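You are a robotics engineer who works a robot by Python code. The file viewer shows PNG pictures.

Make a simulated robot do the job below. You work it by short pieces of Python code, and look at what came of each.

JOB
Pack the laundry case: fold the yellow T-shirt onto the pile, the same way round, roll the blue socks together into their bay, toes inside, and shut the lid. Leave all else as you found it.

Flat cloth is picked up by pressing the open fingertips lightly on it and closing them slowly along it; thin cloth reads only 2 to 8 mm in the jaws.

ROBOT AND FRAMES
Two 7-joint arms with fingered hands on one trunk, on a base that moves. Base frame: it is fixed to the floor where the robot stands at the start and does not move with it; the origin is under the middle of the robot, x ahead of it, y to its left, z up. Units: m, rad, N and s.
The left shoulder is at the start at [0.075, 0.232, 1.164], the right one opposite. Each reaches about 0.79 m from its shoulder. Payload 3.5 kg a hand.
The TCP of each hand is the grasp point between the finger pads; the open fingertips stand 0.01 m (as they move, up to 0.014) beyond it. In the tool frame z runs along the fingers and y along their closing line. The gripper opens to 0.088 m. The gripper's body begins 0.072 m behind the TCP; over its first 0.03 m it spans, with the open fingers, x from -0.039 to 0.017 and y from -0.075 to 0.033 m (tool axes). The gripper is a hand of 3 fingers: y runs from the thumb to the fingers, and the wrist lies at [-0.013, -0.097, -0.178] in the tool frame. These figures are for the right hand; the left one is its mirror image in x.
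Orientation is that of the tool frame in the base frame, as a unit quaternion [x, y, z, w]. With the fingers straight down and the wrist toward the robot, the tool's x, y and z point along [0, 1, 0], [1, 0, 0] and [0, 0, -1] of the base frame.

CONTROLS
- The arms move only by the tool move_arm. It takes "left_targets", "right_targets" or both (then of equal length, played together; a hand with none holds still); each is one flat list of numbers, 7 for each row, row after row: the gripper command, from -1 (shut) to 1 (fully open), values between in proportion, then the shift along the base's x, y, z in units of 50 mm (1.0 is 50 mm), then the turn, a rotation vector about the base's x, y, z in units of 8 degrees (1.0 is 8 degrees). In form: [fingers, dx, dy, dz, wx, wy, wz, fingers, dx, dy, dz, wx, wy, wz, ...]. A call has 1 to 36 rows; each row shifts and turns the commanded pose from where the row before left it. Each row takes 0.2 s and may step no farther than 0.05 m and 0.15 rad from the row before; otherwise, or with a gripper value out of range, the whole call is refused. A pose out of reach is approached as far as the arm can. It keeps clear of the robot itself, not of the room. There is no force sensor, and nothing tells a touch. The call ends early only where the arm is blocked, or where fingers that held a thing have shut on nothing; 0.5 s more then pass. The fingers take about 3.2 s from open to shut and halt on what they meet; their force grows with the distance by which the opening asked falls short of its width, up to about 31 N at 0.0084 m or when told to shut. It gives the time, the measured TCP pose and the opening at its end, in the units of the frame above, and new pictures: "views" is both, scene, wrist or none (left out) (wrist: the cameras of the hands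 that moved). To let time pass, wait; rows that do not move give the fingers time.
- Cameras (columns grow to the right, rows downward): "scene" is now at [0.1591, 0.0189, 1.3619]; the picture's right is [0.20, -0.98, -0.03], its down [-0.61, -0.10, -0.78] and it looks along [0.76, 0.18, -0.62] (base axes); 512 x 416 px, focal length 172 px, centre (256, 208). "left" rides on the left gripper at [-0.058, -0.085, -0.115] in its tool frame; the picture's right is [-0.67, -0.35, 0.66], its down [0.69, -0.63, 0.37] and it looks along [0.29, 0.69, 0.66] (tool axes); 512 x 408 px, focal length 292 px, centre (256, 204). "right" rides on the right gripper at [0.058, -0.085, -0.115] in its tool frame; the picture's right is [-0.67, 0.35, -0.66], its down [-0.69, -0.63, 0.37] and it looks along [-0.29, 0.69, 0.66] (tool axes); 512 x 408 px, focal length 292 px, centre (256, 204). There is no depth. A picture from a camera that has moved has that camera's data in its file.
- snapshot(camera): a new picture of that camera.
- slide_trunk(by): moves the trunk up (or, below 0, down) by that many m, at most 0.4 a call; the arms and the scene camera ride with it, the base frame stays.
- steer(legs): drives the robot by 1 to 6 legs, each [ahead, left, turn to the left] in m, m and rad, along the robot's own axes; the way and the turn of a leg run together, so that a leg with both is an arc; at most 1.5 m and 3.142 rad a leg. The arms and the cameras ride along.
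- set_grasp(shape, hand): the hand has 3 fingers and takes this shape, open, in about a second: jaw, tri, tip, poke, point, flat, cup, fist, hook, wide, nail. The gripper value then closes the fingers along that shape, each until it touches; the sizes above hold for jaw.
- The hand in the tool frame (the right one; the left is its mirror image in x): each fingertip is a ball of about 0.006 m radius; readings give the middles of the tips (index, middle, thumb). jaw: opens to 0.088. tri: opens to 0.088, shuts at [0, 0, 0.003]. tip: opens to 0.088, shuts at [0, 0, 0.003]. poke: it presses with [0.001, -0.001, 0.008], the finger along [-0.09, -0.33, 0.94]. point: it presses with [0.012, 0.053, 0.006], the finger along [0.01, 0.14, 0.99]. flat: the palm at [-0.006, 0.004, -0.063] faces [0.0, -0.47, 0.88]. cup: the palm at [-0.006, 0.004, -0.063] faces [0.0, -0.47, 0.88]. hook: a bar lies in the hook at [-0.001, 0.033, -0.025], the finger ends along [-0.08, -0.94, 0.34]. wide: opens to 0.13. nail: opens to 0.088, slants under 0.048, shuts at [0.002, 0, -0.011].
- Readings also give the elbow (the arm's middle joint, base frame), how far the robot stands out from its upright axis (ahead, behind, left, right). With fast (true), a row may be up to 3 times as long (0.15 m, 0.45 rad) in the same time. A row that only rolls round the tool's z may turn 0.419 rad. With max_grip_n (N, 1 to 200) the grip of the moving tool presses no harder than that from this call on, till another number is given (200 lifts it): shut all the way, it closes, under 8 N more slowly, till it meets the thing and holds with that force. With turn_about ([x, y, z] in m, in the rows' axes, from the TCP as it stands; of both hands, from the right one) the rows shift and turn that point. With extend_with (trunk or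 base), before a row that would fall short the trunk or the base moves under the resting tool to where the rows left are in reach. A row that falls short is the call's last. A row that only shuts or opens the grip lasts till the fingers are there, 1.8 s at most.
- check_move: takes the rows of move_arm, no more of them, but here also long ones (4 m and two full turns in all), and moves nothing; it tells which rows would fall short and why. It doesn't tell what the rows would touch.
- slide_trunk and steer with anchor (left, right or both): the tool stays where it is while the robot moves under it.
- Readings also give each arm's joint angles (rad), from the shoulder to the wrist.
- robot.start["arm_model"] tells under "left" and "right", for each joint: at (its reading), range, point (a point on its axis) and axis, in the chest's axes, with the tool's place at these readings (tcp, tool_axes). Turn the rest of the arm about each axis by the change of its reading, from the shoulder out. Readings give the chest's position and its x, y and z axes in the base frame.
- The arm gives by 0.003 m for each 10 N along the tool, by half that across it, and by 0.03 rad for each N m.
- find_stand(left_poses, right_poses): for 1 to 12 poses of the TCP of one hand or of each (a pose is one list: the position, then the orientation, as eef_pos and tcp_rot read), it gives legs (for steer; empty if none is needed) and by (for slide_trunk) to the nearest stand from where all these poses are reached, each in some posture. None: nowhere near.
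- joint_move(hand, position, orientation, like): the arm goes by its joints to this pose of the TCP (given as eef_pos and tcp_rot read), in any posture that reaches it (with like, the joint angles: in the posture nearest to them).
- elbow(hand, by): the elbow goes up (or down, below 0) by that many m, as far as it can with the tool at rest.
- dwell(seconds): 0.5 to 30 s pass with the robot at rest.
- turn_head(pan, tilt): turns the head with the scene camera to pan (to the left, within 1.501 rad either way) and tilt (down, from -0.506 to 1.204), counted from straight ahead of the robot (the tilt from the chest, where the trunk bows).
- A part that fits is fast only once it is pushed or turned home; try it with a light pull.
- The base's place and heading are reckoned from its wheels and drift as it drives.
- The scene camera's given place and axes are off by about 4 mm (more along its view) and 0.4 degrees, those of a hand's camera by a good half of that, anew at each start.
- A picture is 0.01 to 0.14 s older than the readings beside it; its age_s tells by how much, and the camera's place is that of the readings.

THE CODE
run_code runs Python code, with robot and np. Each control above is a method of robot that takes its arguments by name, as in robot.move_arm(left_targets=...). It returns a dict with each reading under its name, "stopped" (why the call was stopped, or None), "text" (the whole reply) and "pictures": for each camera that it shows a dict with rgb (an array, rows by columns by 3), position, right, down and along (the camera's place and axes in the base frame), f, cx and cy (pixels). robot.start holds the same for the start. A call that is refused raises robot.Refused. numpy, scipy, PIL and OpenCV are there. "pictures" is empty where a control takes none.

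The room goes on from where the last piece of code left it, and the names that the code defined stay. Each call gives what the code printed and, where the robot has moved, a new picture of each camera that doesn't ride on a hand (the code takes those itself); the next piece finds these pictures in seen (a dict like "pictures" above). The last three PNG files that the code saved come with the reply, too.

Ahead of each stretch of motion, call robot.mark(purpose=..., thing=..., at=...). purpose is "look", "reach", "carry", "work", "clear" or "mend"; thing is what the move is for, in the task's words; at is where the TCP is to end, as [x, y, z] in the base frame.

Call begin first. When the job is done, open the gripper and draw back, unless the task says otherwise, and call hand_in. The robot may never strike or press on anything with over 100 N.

Request:
begin()

```text
The code runs in /workdir/runs/start0.
time: 0.0
left_eef_pos: [0.4393, 0.1955, 1.2374]
left_tcp_rot: [0.707, 0.708, -0.001, 0.001]
left_finger_gap: 0.0877
left_shape: jaw
left_fingertips: [[-0.0059, 0.0496, 0.0016], [0.0086, 0.0505, 0.0028], [-0.0004, -0.0501, 0.0002]]
left_joint angles: [2.018, 1.377, -1.021, 1.998, 2.34, -2.073, 1.812]
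left_elbow: [0.237, 0.449, 1.298]
right_eef_pos: [0.3695, -0.1663, 1.2583]
right_tcp_rot: [0.707, 0.707, 0.0, -0.001]
right_finger_gap: 0.0877
right_shape: jaw
right_fingertips: [[0.0053, 0.0502, 0.0021], [-0.0083, 0.0498, 0.0028], [0.0003, -0.0505, 0.0008]]
right_joint angles: [2.211, 1.377, -1.04, 2.119, -2.098, 2.182, -2.616]
right_elbow: [0.221, -0.44, 1.329]
trunk travel left (down, up): [-0.222, 0.233]
robot x, y, heading: [-0.0003, -0.0038, 0.0]
stands out: [0.5, 0.26, 0.51, 0.51]
chest position: [0.0164, 0.0001, 1.1447]
chest axes: [[0.9893, 0.0, -0.1461], [0.0, 1.0, -0.0001], [0.1461, 0.0001, 0.9893]]
head pan, tilt: [0.206, 0.529]
at 0 s; pictures: scene
```

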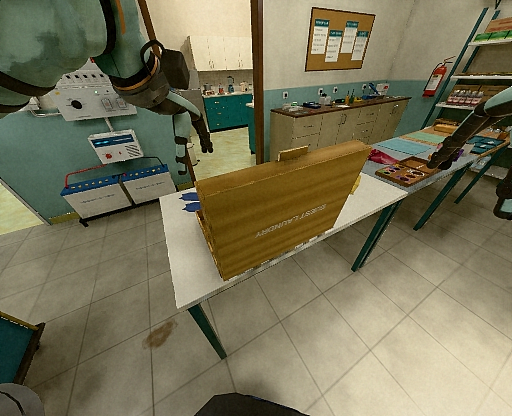

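```python
from PIL import Image
import numpy as np, json
def save(p,name,scale=2,crop=None):
    im=Image.fromarray(p['rgb'])
    if crop: im=im.crop(crop)
    im=im.resize((int(im.width*scale),int(im.height*scale)),Image.LANCZOS)
    im.save(name)
print(robot.start.keys())
print({k:v for k,v in robot.start.items() if k not in('pictures','text')})
s=robot.snapshot(camera='scene'); print(s.keys())
P0=s['pictures']['scene']
save(P0,'s0.png',3)
l=robot.snapshot(camera='left')['pictures']['left']; save(l,'l0.png',2)
r=robot.snapshot(camera='right')['pictures']['right']; save(r,'r0.png',2)
print({k:v for k,v in P0.items() if k!='rgb'})
```

```text
dict_keys(['stopped', 'text', 'time', 'left_eef_pos', 'left_tcp_rot', 'left_finger_gap', 'left_shape', 'left_fingertips', 'left_joint angles', 'left_elbow', 'right_eef_pos', 'right_tcp_rot', 'right_finger_gap', 'right_shape', 'right_fingertips', 'right_joint angles', 'right_elbow', 'trunk travel left (down, up)', 'robot x, y, heading', 'stands out', 'chest position', 'chest axes', 'head pan, tilt', 'pictures', 'arm_model'])
{'stopped': None, 'time': 0.0, 'left_eef_pos': [0.4393, 0.1955, 1.2374], 'left_tcp_rot': [0.707, 0.708, -0.001, 0.001], 'left_finger_gap': 0.0877, 'left_shape': 'jaw', 'left_fingertips': [[-0.0059, 0.0496, 0.0016], [0.0086, 0.0505, 0.0028], [-0.0004, -0.0501, 0.0002]], 'left_joint angles': [2.018, 1.377, -1.021, 1.998, 2.34, -2.073, 1.812], 'left_elbow': [0.237, 0.449, 1.298], 'right_eef_pos': [0.3695, -0.1663, 1.2583], 'right_tcp_rot': [0.707, 0.707, 0.0, -0.001], 'right_finger_gap': 0.0877, 'right_shape': 'jaw', 'right_fingertips': [[0.0053, 0.0502, 0.0021], [-0.0083, 0.0498, 0.0028], [0.0003, -0.0505, 0.0008]], 'right_joint angles': [2.211, 1.377, -1.04, 2.119, -2.098, 2.182, -2.616], 'right_elbow': [0.221, -0.44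, 1.329], 'trunk travel left (down, up)': [-0.222, 0.233], 'robot x, y, heading': [-0.0003, -0.0038, 0.0], 'stands out': [0.5, 0.26, 0.51, 0.51], 'chest position': [0.0164, 0.0001, 1.1447], 'chest axes': [[0.9893, 0.0, -0.1461], [0.0, 1.0, -0.0001], [0.1461, 0.0001, 0.9893]], 'head pan, tilt': [0.206, 0.529], 'arm_model': {'left': {'at': [2.01778, 1.37706, -1.02102, 1.99858, 2.34066, -2.07293, 1.81095], 'range': [[-1.15192, 2.96706], [-0.40143, 2.56563], [-2.56563, 2.56563], [0.03491, 2.51327], [-2.86234, 2.86234], [-2.86234, 2.86234], [-3.00197, 3.00197]], 'point': [[0.0368, 0.1729, 0.0009], [0.0547, 0.2319, 0.0282], [0.0932, 0.3024, 0.0695], [0.196, 0.449, 0.1844], [0.2339, 0.3807, 0.2401], [0.279, 0.2079, 0.3168], [0.3183, 0.2079, 0.2783]], 'axis': [[0.0008, -0.9553, -0.2956], [-0.4344, -0.2666, 0.8603], [-0.4261, -0.7807, -0.4571], [0.785, -0.068, -0.6157], [-0.2323, 0.8891, -0.3943], [-0.9464, 0.2043, -0.2503], [-0.7138, -0.0004, 0.7003]], 'slides': [False, False, False, False, False, False, False], 'tcp': [0.4013, 0.1952, 0.1554], 'tool_axes': [[-0.0016, 1.0, -0.0011], [0.9889, 0.0017, 0.1486], [0.1486, -0.0008, -0.9889]]}, 'right': {'at': [2.21151, 1.37706, -1.04004, 2.11918, -2.09806, 2.18201, -2.61642], 'range': [[-1.15192, 2.96706], [-0.40143, 2.56563], [-2.56563, 2.56563], [0.03491, 2.51327], [-2.86234, 2.86234], [-2.86234, 2.86234], [-3.00197, 3.00197]], 'point': [[0.0368, -0.1731, 0.0009], [0.0527, -0.2311, 0.0313], [0.0869, -0.2995, 0.0793], [0.1755, -0.4406, 0.2117], [0.1951, -0.3631, 0.2648], [0.2072, -0.1794, 0.3272], [0.2464, -0.1794, 0.2886]], 'axis': [[-0.0008, -0.9554, 0.2954], [0.5998, -0.2368, -0.7643], [0.3786, -0.7575, 0.5319], [-0.8741, -0.1037, 0.4745], [0.0623, 0.9449, 0.3213], [0.0516, 0.7501, -0.6593], [0.7124, 0.001, -0.7018]], 'slides': [False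, False, False, False, False, False, False], 'tcp': [0.3291, -0.1665, 0.1655], 'tool_axes': [[-0.0001, 1.0, 0.0013], [0.9892, -0.0001, 0.1466], [0.1466, 0.0013, -0.9892]]}}}
dict_keys(['stopped', 'text', 'taken', 'pictures'])
{'position': array([0.1591, 0.0189, 1.3619]), 'right': array([ 0.203 , -0.9787, -0.0299]), 'down': array([-0.6149, -0.1037, -0.7818]), 'along': array([ 0.7621,  0.1771, -0.6228]), 'f': 171.9, 'cx': 256.0, 'cy': 208.0, 'age_s': 0.044}
at 0 s; pictures: s0.png, l0.png, r0.png
```

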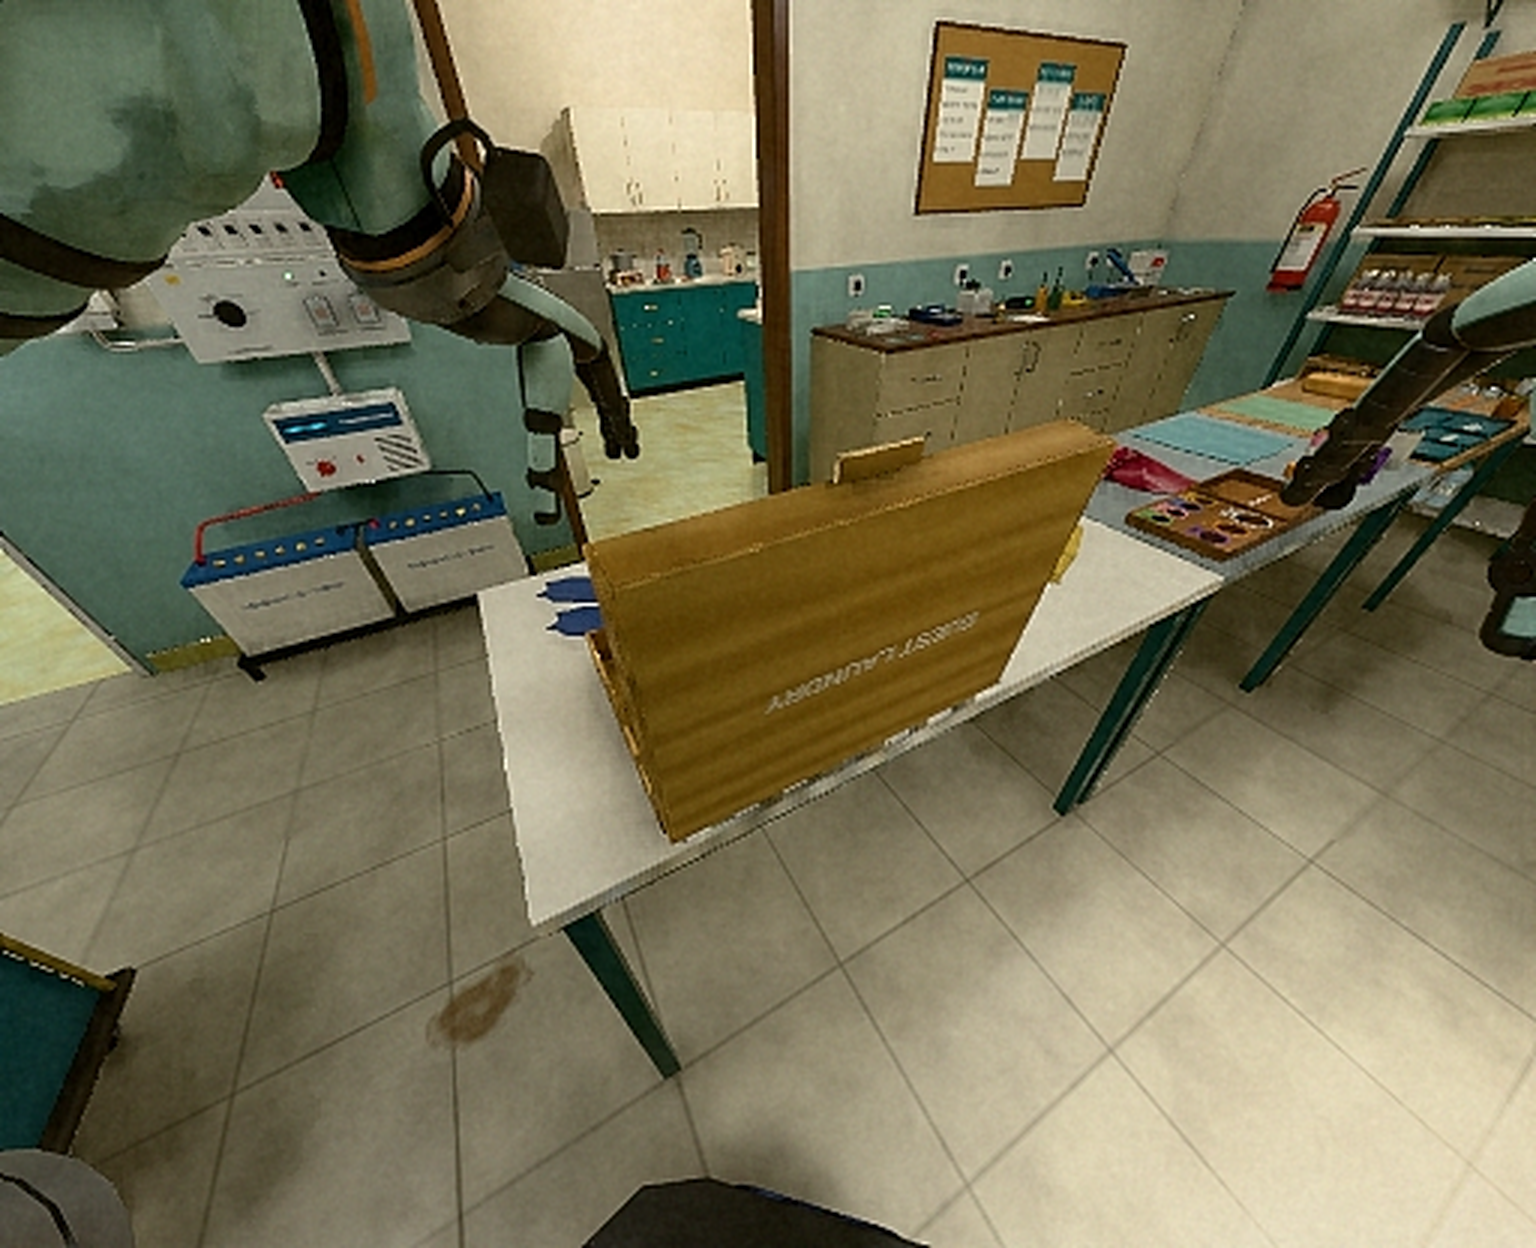

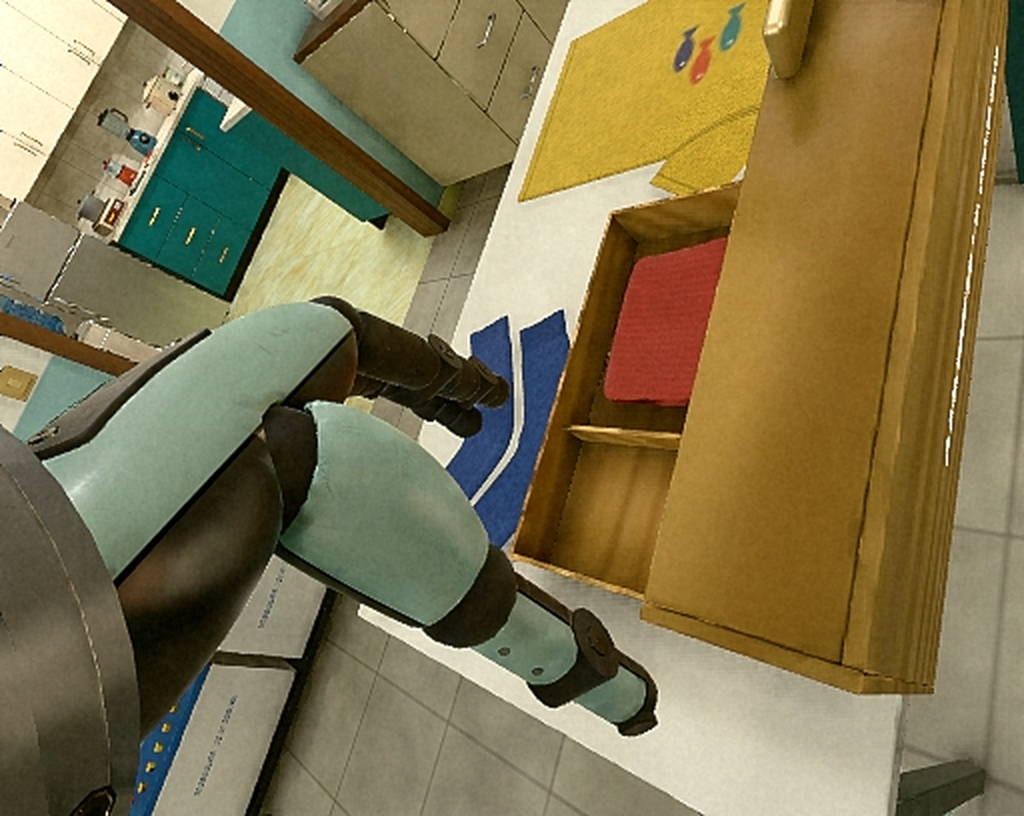

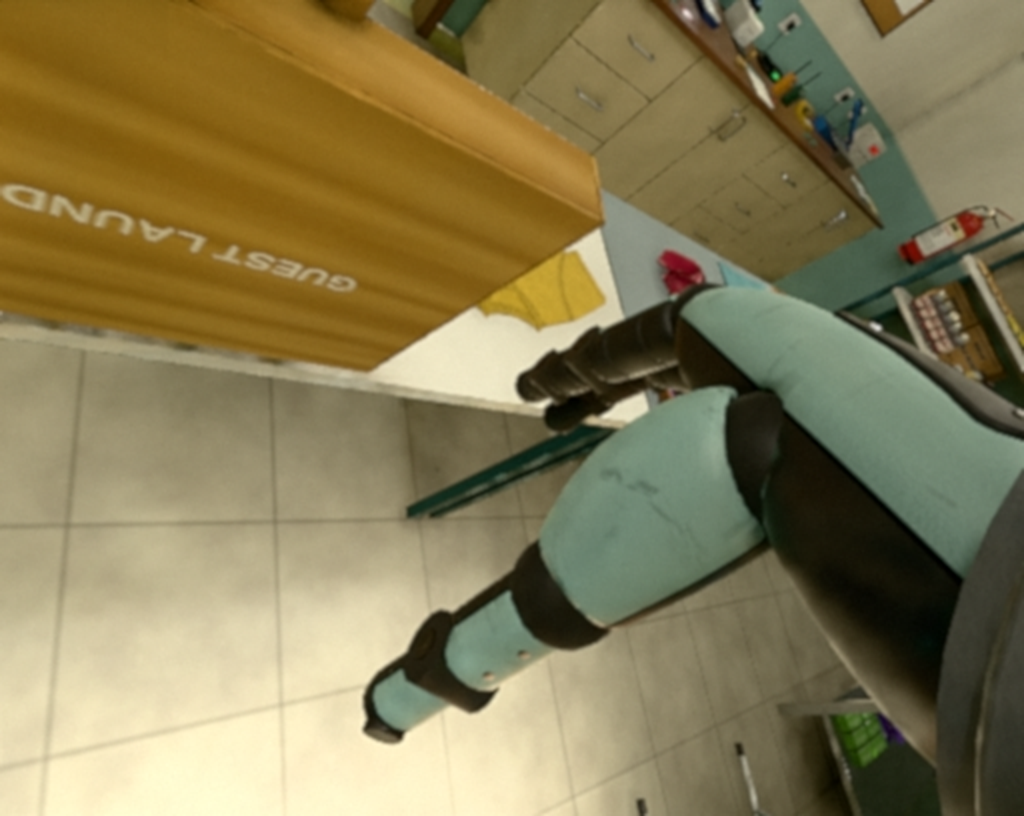

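```python
def ray(p,u,v):
    d=np.array(p['along'])+np.array(p['right'])*(u-p['cx'])/p['f']+np.array(p['down'])*(v-p['cy'])/p['f']
    return np.array(p['position']),d/np.linalg.norm(d)
def onz(p,u,v,z):
    o,d=ray(p,u,v); return o+d*(z-o[2])/d[2]
def proj(p,X):
    d=np.array(X)-np.array(p['position']); a=d@np.array(p['along'])
    return np.array([p['cx']+p['f']*(d@np.array(p['right']))/a,p['cy']+p['f']*(d@np.array(p['down']))/a])
def tri(obs):
    A=np.zeros((3,3));b=np.zeros(3)
    for p,u,v in obs:
        o,d=ray(p,u,v);M=np.eye(3)-np.outer(d,d);A+=M;b+=M@o
    X=np.linalg.solve(A,b)
    return X,[np.round(proj(p,X)-[u,v],1) for p,u,v in obs]
np.set_printoptions(precision=4,suppress=True,linewidth=150)
print('leg',onz(P0,672/3,1075/3,0),onz(P0,1062/3,812/3,0))
print('corner far left',tri([(P0,478/3,594/3),(l,358/2,610/2)]))
print('corner near right',tri([(P0,1222/3,580/3),(r,650/2,412/2)]))
print('lid corner',tri([(P0,586/3,546/3),(l,643/2,603/2)]))
print('lid corner',tri([(P0,1115/3,440/3),(r,603/2,222/2)]))
for z in(0.7,0.75,0.8):
    print(z,[onz(P0,u/3,v/3,z) for u,v in[(532,925),(478,594),(1222,580)]])
for n,(u,v) in dict(batt1=(255,680),batt2=(530,590),wall=(150,672),door=(780,495),cab=(815,490),cart=(130,1000),cart2=(75,1150),wall2=(580,560)).items():
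    print(n,onz(P0,u/3,v/3,0))
print('cab', onz(l,445/2,185/2,0),onz(l,440/2,232/2,0),onz(l,515/2,160/2,0), onz(l,335/2,590/2,0),onz(l,250/2,810/2,0))
```

```text
leg [0.3544 0.3001 0.    ] [ 1.1217 -0.5976  0.    ]
corner far left (array([0.9194, 0.8345, 0.7386]), [array([ 0., -0.]), array([-0.,  0.])])
corner near right (array([ 0.9933, -0.534 ,  0.8885]), [array([-1.7, -3. ]), array([-1.7,  4.8])])
lid corner (array([0.4222, 0.1988, 1.1962]), [array([ 0.4, -0.1]), array([-0.5,  1.1])])
lid corner (array([ 0.6454, -0.174 ,  1.2042]), [array([-0.1, -0.2]), array([-0.2,  0.5])])
0.7 [array([0.3519, 0.3696, 0.7   ]), array([0.9665, 0.8851, 0.7   ]), array([ 1.2879, -0.749 ,  0.7   ])]
0.75 [array([0.3373, 0.3431, 0.75  ]), array([0.9055, 0.8197, 0.75  ]), array([ 1.2027, -0.691 ,  0.75  ])]
0.8 [array([0.3227, 0.3166, 0.8   ]), array([0.8445, 0.7542, 0.8   ]), array([ 1.1174, -0.633 ,  0.8   ])]
batt1 [1.1502 2.3078 0.    ]
batt2 [1.8911 1.5717 0.    ]
wall [1.112  2.7857 0.    ]
door [3.089  0.5926 0.    ]
cab [3.1912 0.3892 0.    ]
cart [0.2329 1.5652 0.    ]
cart2 [0.023  1.3872 0.    ]
wall2 [2.181  1.4651 0.    ]
cab [3.3091 0.4424 0.    ] [3.0207 0.6019 0.    ] [2.9059 0.1124 0.    ] [1.7637 1.7815 0.    ] [1.2574 2.4427 0.    ]
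at 0 s; pictures: none, as the robot has not moved
```

```python
robot.mark(purpose='look',thing='the way round the table',at=[0.4393,0.1955,1.2374])
s=robot.turn_head(pan=1.15,tilt=0.65)
P1=s['pictures']['scene']; save(P1,'s1.png',3)
print(s['text'])
```

```text
time: 1.6
left_eef_pos: [0.4396, 0.1957, 1.2374]
left_tcp_rot: [0.707, 0.708, -0.001, 0.0]
left_finger_gap: 0.0877
left_shape: jaw
left_fingertips: [[-0.0059, 0.0496, 0.0016], [0.0086, 0.0505, 0.0028], [-0.0004, -0.0501, 0.0002]]
left_joint angles: [2.018, 1.377, -1.021, 1.997, 2.34, -2.073, 1.81]
left_elbow: [0.237, 0.449, 1.298]
right_eef_pos: [0.3699, -0.1663, 1.2579]
right_tcp_rot: [0.707, 0.707, -0.001, -0.002]
right_finger_gap: 0.0877
right_shape: jaw
right_fingertips: [[0.0053, 0.0502, 0.0021], [-0.0083, 0.0498, 0.0028], [0.0003, -0.0505, 0.0008]]
right_joint angles: [2.21, 1.377, -1.04, 2.119, -2.098, 2.182, -2.616]
right_elbow: [0.221, -0.441, 1.328]
trunk travel left (down, up): [-0.222, 0.233]
robot x, y, heading: [-0.0003, -0.0038, 0.0]
stands out: [0.5, 0.26, 0.51, 0.51]
chest position: [0.0164, 0.0001, 1.1447]
chest axes: [[0.9893, 0.0, -0.1461], [0.0, 1.0, -0.0001], [0.1461, 0.0001, 0.9893]]
head pan, tilt: [1.148, 0.649]
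at 2 s; pictures: scene, s1.png
```

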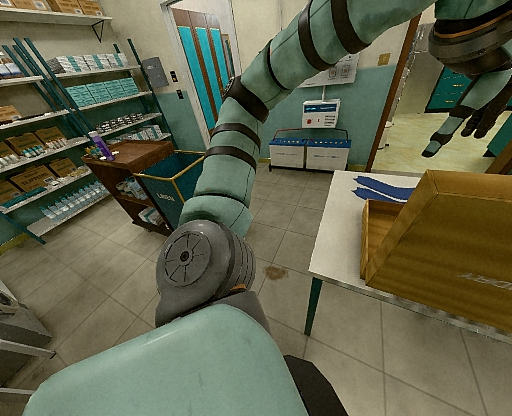

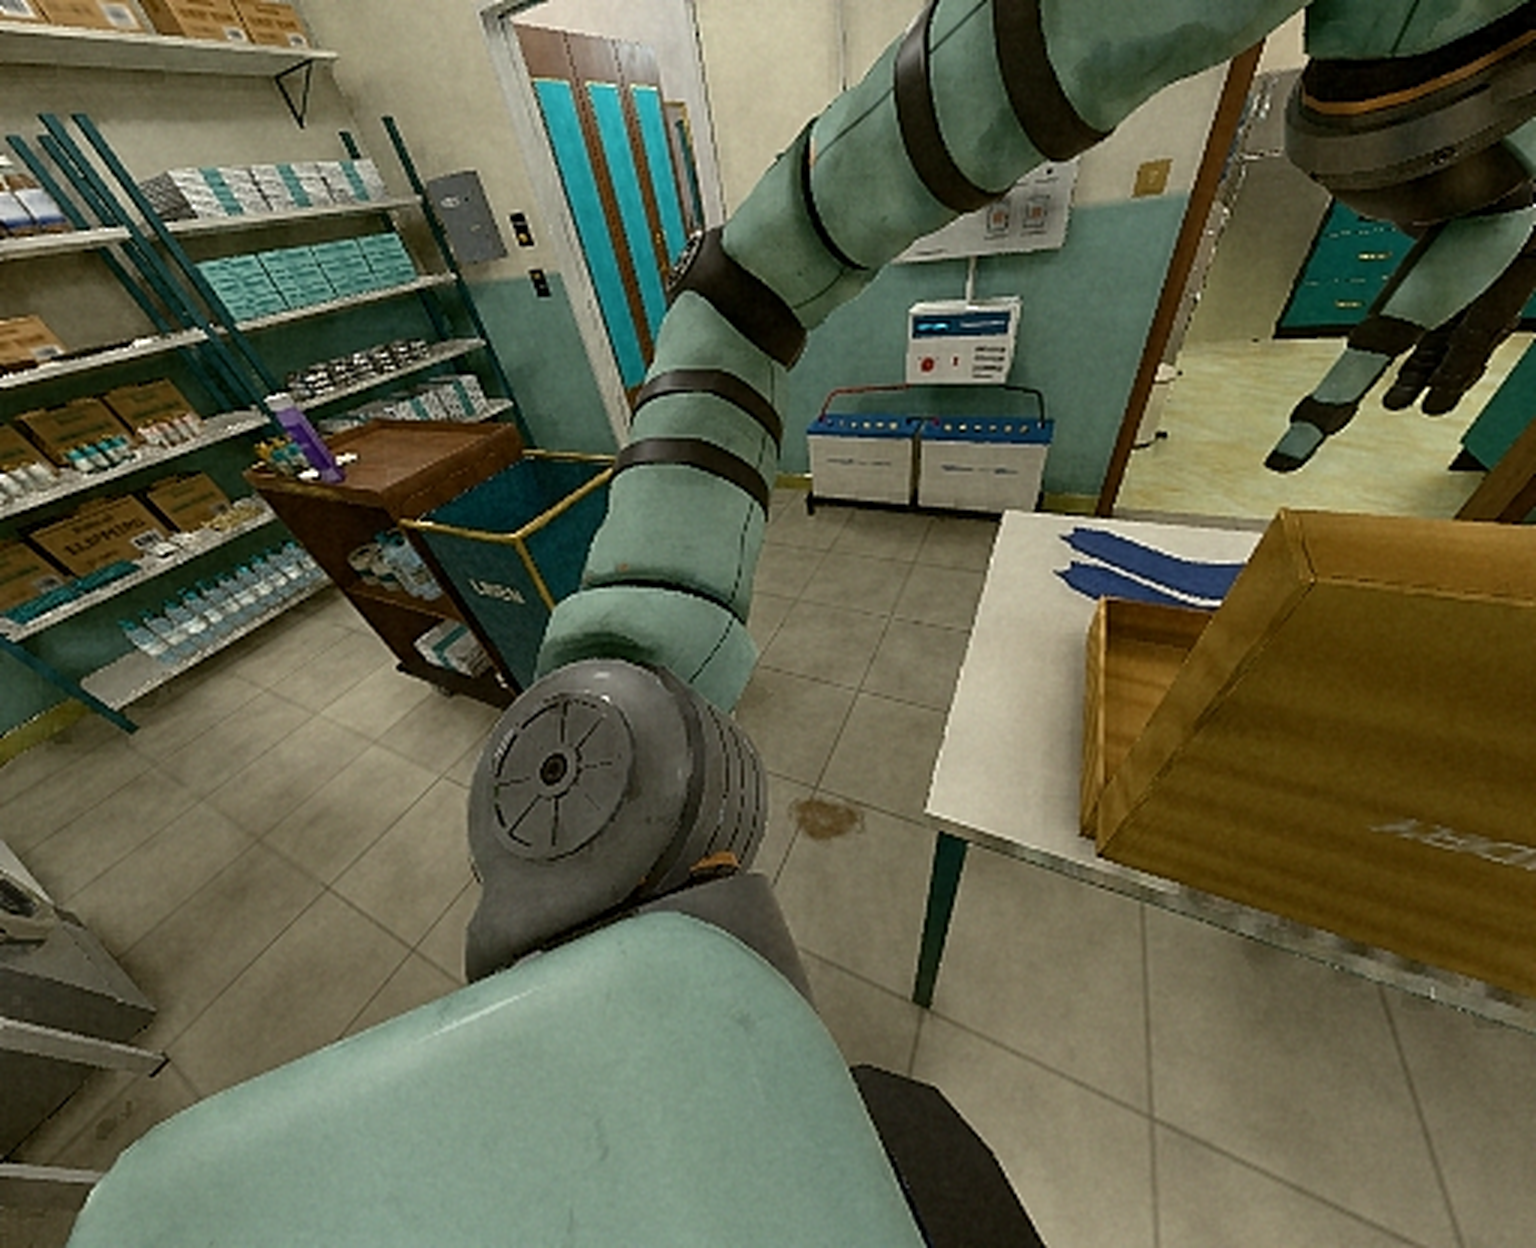

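```python
A=[onz(P1,u/3,v/3,0.74) for u,v in[(926,812),(1003,512),(1530,1010)]]
print(A)
print([onz(P0,u/3,v/3,0.74) for u,v in[(532,925),(478,594),(1222,580)]])
n=A[1]-A[0];n=n[:2]/np.linalg.norm(n[:2]);print(n)
t=onz(P0,1222/3,580/3,.74)-onz(P0,532/3,925/3,.74);t=t[:2]/np.linalg.norm(t[:2]);print(t)
n=np.array([-t[1],t[0]])
def tn(X): return np.array([X[:2]@t,X[:2]@n])
print([tn(a) for a in A], tn(onz(P0,1222/3,580/3,.74)))
for nm,(u,v) in dict(leg=(922,1005),caster=(445,692),c2=(505,708),batt=(810,512),batt2=(1000,520),wall=(1100,515),shelf=(135,730),mach=(155,1020),m2=(160,1070)).items():
    print(nm,tn(onz(P1,u/3,v/3,0)))
for z in (0.7,0.8,0.9,1.0):
    print(z,[tn(onz(P1,u/3,v/3,z)) for u,v in [(518,538),(400,522),(612,470),(525,455)]])
for z in (0,0.1,0.15):
    print(z,[tn(onz(P0,u/3,v/3,z)) for u,v in [(133,970),(115,1040),(70,1150)]])
print('base',[tn(onz(P0,u/3,v/3,0.3)) for u,v in [(640,1185),(715,1180),(930,1247)]],[onz(P0,u/3,v/3,0.3) for u,v in [(640,1185),(715,1180),(930,1247)]])
print('case',[tn(onz(P1,u/3,v/3,0.74)) for u,v in [(1080,835),(1085,650)]], tn(onz(P0,1000/3,683/3,0.76)))
print('shirt',[tn(onz(l,u/2,v/2,0.74)) for u,v in [(520,200),(572,40),(652,183)]],[tn(onz(r,u/2,v/2,0.74)) for u,v in [(605,300),(575,250),(540,330),(480,308)]])
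print('socks',[tn(onz(P1,u/3,v/3,0.74)) for u,v in [(1060,535),(1055,573)]],[tn(onz(l,u/2,v/2,0.74)) for u,v in [(490,325),(545,320)]])
```

```text
[array([0.3492, 0.3382, 0.74  ]), array([0.9307, 0.8324, 0.74  ]), array([ 0.6763, -0.0481,  0.74  ])]
[array([0.3402, 0.3484, 0.74  ]), array([0.9177, 0.8327, 0.74  ]), array([ 1.2197, -0.7026,  0.74  ])]
[0.762  0.6476]
[ 0.6418 -0.7669]
[array([-0.0353,  0.4849]), array([-0.0411,  1.2479]), array([0.4709, 0.4877])] [1.3216 0.4845]
leg [0.0068 0.4696]
caster [-1.9285  0.7371]
c2 [-1.6079  0.7624]
batt [-1.0287  2.3873]
batt2 [-0.1003  2.5038]
wall [0.3101 2.639 ]
shelf [-3.1199  0.1109]
mach [-1.6822 -0.3124]
m2 [-1.5398 -0.3515]
0.7 [array([-1.2553,  0.9183]), array([-1.7692,  0.8947]), array([-1.2648,  1.3523]), array([-1.7385,  1.4074])]
0.8 [array([-1.064 ,  0.7989]), array([-1.4999,  0.7789]), array([-1.0721,  1.1671]), array([-1.4739,  1.2138])]
0.9 [array([-0.8727,  0.6796]), array([-1.2306,  0.6632]), array([-0.8793,  0.9819]), array([-1.2093,  1.0203])]
1.0 [array([-0.6814,  0.5603]), array([-0.9614,  0.5474]), array([-0.6866,  0.7968]), array([-0.9447,  0.8268])]
0 [array([-1.0685,  1.2609]), array([-1.051 ,  1.1002]), array([-1.0577,  0.9126])]
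0.1 [array([-0.9836,  1.1782]), array([-0.9674,  1.0292]), array([-0.9736,  0.8555])]
0.15 [array([-0.9412,  1.1368]), array([-0.9256,  0.9938]), array([-0.9316,  0.8269])]
base [array([-0.0632,  0.3007]), array([0.0317, 0.255 ]), array([0.2555, 0.0665])] [array([0.1901, 0.2415, 0.3   ]), array([0.2159, 0.1393, 0.3   ]), array([ 0.215 , -0.1533,  0.3   ])]
case [array([0.1325, 0.5197]), array([0.1287, 0.8422])] [0.6794 0.4858]
shirt [array([0.7607, 1.1788]), array([1.1615, 1.1872]), array([0.7157, 0.8708])] [array([1.2455, 0.7857]), array([1.1784, 0.8948]), array([1.0086, 0.6533]), array([0.8657, 0.662 ])]
socks [array([0.0751, 1.177 ]), array([0.0744, 1.0408])] [array([0.4869, 1.1433]), array([0.4876, 1.0096])]
at 2 s; pictures: none, as the robot has not moved
```

```python
def W(tt,nn): return tt*t+nn*n
TH_t=np.arctan2(t[1],t[0])
def wrap(a): return (a+np.pi)%(2*np.pi)-np.pi
def leg(p0,p1):
    d=np.array(p1[:2])-np.array(p0[:2]);c,s_=np.cos(p0[2]),np.sin(p0[2])
    d=np.array([c*d[0]+s_*d[1],-s_*d[0]+c*d[1]]);th=wrap(p1[2]-p0[2])
    if abs(th)>1e-4:
        V=np.array([[np.sin(th),-(1-np.cos(th))],[1-np.cos(th),np.sin(th)]])/th
        d=np.linalg.solve(V,d)
    return [float(d[0]),float(d[1]),float(th)]
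pose=s['robot x, y, heading']
p1=[*W(-0.5,0.2),-0.35]
print(p1,leg(pose,p1))
robot.mark(purpose='reach',thing='the working side of the table, with the yellow T-shirt',at=[*W(0.9,1.2),1.24])
s=robot.steer(legs=[leg(pose,p1)])
print(s['text']); P2=s['pictures']['scene']; save(P2,'s2.png',3)
```

```text
[np.float64(-0.16751109065894182), np.float64(0.5118007761876215), -0.35] [-0.2557307847295696, 0.48106463313427156, -0.3500000000000001]
time: 4.9
left_eef_pos: [0.3079, 0.5439, 1.237]
left_tcp_rot: [0.816, 0.579, -0.001, -0.001]
left_finger_gap: 0.0877
left_shape: jaw
left_fingertips: [[-0.0059, 0.0496, 0.0016], [0.0086, 0.0505, 0.0028], [-0.0004, -0.0501, 0.0002]]
left_joint angles: [2.016, 1.377, -1.021, 1.997, 2.34, -2.072, 1.808]
left_elbow: [0.201, 0.852, 1.298]
right_eef_pos: [0.1218, 0.2259, 1.2576]
right_tcp_rot: [0.816, 0.578, -0.001, -0.003]
right_finger_gap: 0.0877
right_shape: jaw
right_fingertips: [[0.0053, 0.0502, 0.0021], [-0.0083, 0.0498, 0.0028], [0.0003, -0.0505, 0.0008]]
right_joint angles: [2.211, 1.375, -1.042, 2.117, -2.098, 2.182, -2.618]
right_elbow: [-0.11, 0.019, 1.329]
trunk travel left (down, up): [-0.222, 0.233]
robot x, y, heading: [-0.1721, 0.5068, -0.339]
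stands out: [0.5, 0.25, 0.51, 0.51]
chest position: [-0.1566, 0.5005, 1.1446]
chest axes: [[0.9329, -0.3288, -0.147], [0.3326, 0.9431, 0.0013], [0.1382, -0.0502, 0.9891]]
head pan, tilt: [1.148, 0.649]
at 5 s; pictures: scene, s2.png
```

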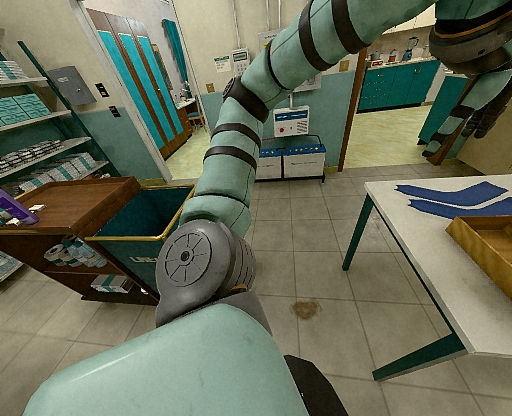

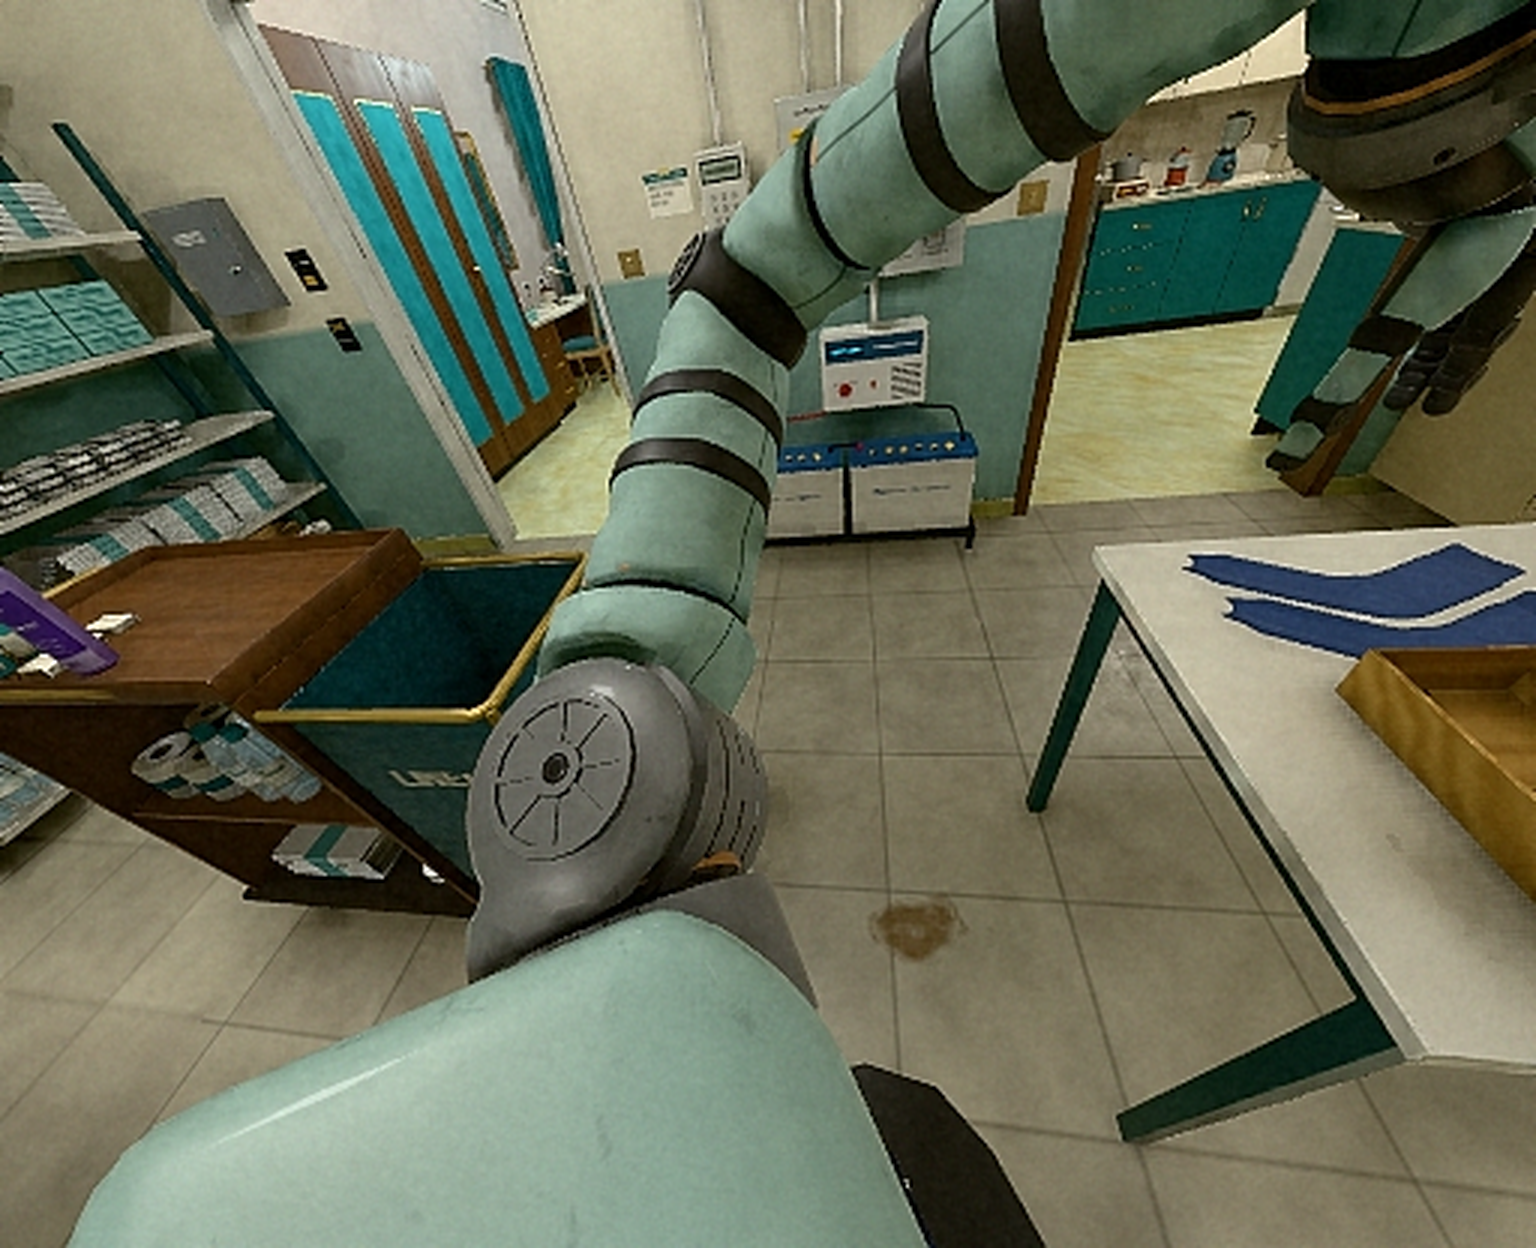

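```python
X,e=tri([(P1,518/3,538/3),(P2,485/3,716/3)]);print(tn(X),X[2],e)
print(tn(onz(P2,583/3,556/3,X[2])), tn(onz(P2,970/3,548/3,0)), tn(onz(P2,1095/3,548/3,.74)),tn(onz(P2,1415/3,1058/3,.74)))
X,e=tri([(P1,1003/3,512/3),(P2,1095/3,548/3)]);print(tn(X),X[2],e)
pose=s['robot x, y, heading']
p2=[*W(-0.5,1.25),TH_t]
p3=[*W(0.35,1.66),TH_t-np.pi/2]
legs=[leg(pose,p2),leg(p2,p3)]
print(legs)
def simul(p,lg,N=10):
    out=[]
    for k in range(1,N+1):
        a,l_,th=np.array(lg)*k/N
        V=np.array([[np.sin(th),-(1-np.cos(th))],[1-np.cos(th),np.sin(th)]])/th if abs(th)>1e-6 else np.eye(2)
        d=V@[a,l_];c,s_=np.cos(p[2]),np.sin(p[2])
        out.append(tn(np.array(p[:2])+[c*d[0]-s_*d[1],s_*d[0]+c*d[1]]))
    return np.array(out)
print(simul(pose,legs[0]).T);print(simul(p2,legs[1]).T)
```

```text
[-0.9634  0.7303] 0.8519079792432597 [array([-0.6,  0.6]), array([ 0.8, -1.1])]
[-0.978   1.1245] [0.0633 2.3641] [0.0108 1.2252] [-0.0038  0.4546]
[-0.0363  1.1318] 0.8039519657091599 [array([-0. ,  0.1]), array([ 0. , -0.1])]
[[0.2817964582221635, 1.031642160252518, -0.5349814880053749], [0.3455751918948772, 0.989601685880785, -1.5707963267948966]]
[[-0.5247 -0.5447 -0.559  -0.5677 -0.5706 -0.5679 -0.5594 -0.5452 -0.5254 -0.5   ]
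 [ 0.2971  0.4021  0.5081  0.6147  0.7216  0.8285  0.9351  1.0411  1.1461  1.25  ]]
[[-0.4578 -0.4012 -0.3315 -0.2504 -0.1599 -0.0623  0.04    0.1446  0.2487  0.35  ]
 [ 1.3458  1.4339  1.512   1.5783  1.631   1.669   1.6912  1.6971  1.6867  1.66  ]]
at 5 s; pictures: none, as the robot has not moved
```

```python
p2=[*W(-0.45,1.25),TH_t]
p3=[*W(0.45,1.63),TH_t-np.pi/2]
legs=[leg(pose,p2),leg(p2,p3)]
print(simul(pose,legs[0]).T);print(simul(p2,legs[1]).T)
s=robot.steer(legs=legs)
print(s['stopped'],s['robot x, y, heading'])
s=robot.turn_head(pan=0.0,tilt=0.7)
print(s['text']); P3=s['pictures']['scene']; save(P3,'s3.png',3)
l3=robot.snapshot(camera='left')['pictures']['left']; save(l3,'l3.png',2)
r3=robot.snapshot(camera='right')['pictures']['right']; save(r3,'r3.png',2)
```

```text
[[-0.5198 -0.5348 -0.5441 -0.5478 -0.5456 -0.5378 -0.5243 -0.5051 -0.4803 -0.45  ]
 [ 0.2983  0.4043  0.5109  0.6179  0.7249  0.8317  0.9379  1.0432  1.1473  1.25  ]]
[[-0.4014 -0.3383 -0.2622 -0.1749 -0.0787  0.0242  0.1311  0.2395  0.3467  0.45  ]
 [ 1.3469  1.435   1.5122  1.5765  1.6264  1.6606  1.6783  1.679   1.6628  1.63  ]]
None [1.4647, 0.6487, -2.517]
time: 17.2
left_eef_pos: [1.2188, 0.2344, 1.2374]
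left_tcp_rot: [0.889, -0.458, 0.0, -0.001]
left_finger_gap: 0.0877
left_shape: jaw
left_fingertips: [[-0.0059, 0.0496, 0.0016], [0.0086, 0.0505, 0.0028], [-0.0004, -0.0501, 0.0002]]
left_joint angles: [2.018, 1.377, -1.021, 1.997, 2.34, -2.073, 1.81]
left_elbow: [1.531, 0.145, 1.298]
right_eef_pos: [1.0659, 0.5697, 1.2583]
right_tcp_rot: [0.889, -0.459, 0.002, -0.001]
right_finger_gap: 0.0877
right_shape: jaw
right_fingertips: [[0.0053, 0.0502, 0.0021], [-0.0083, 0.0498, 0.0028], [0.0003, -0.0505, 0.0008]]
right_joint angles: [2.211, 1.375, -1.04, 2.117, -2.098, 2.182, -2.618]
right_elbow: [1.028, 0.879, 1.329]
trunk travel left (down, up): [-0.222, 0.233]
robot x, y, heading: [1.4647, 0.6489, -2.517]
stands out: [0.5, 0.26, 0.51, 0.5]
chest position: [1.4502, 0.6391, 1.1447]
chest axes: [[-0.806, -0.5736, -0.1461], [0.5798, -0.8148, -0.0001], [-0.119, -0.0848, 0.9893]]
head pan, tilt: [0.0, 0.698]
at 17 s; pictures: scene, s3.png, l3.png, r3.png
```

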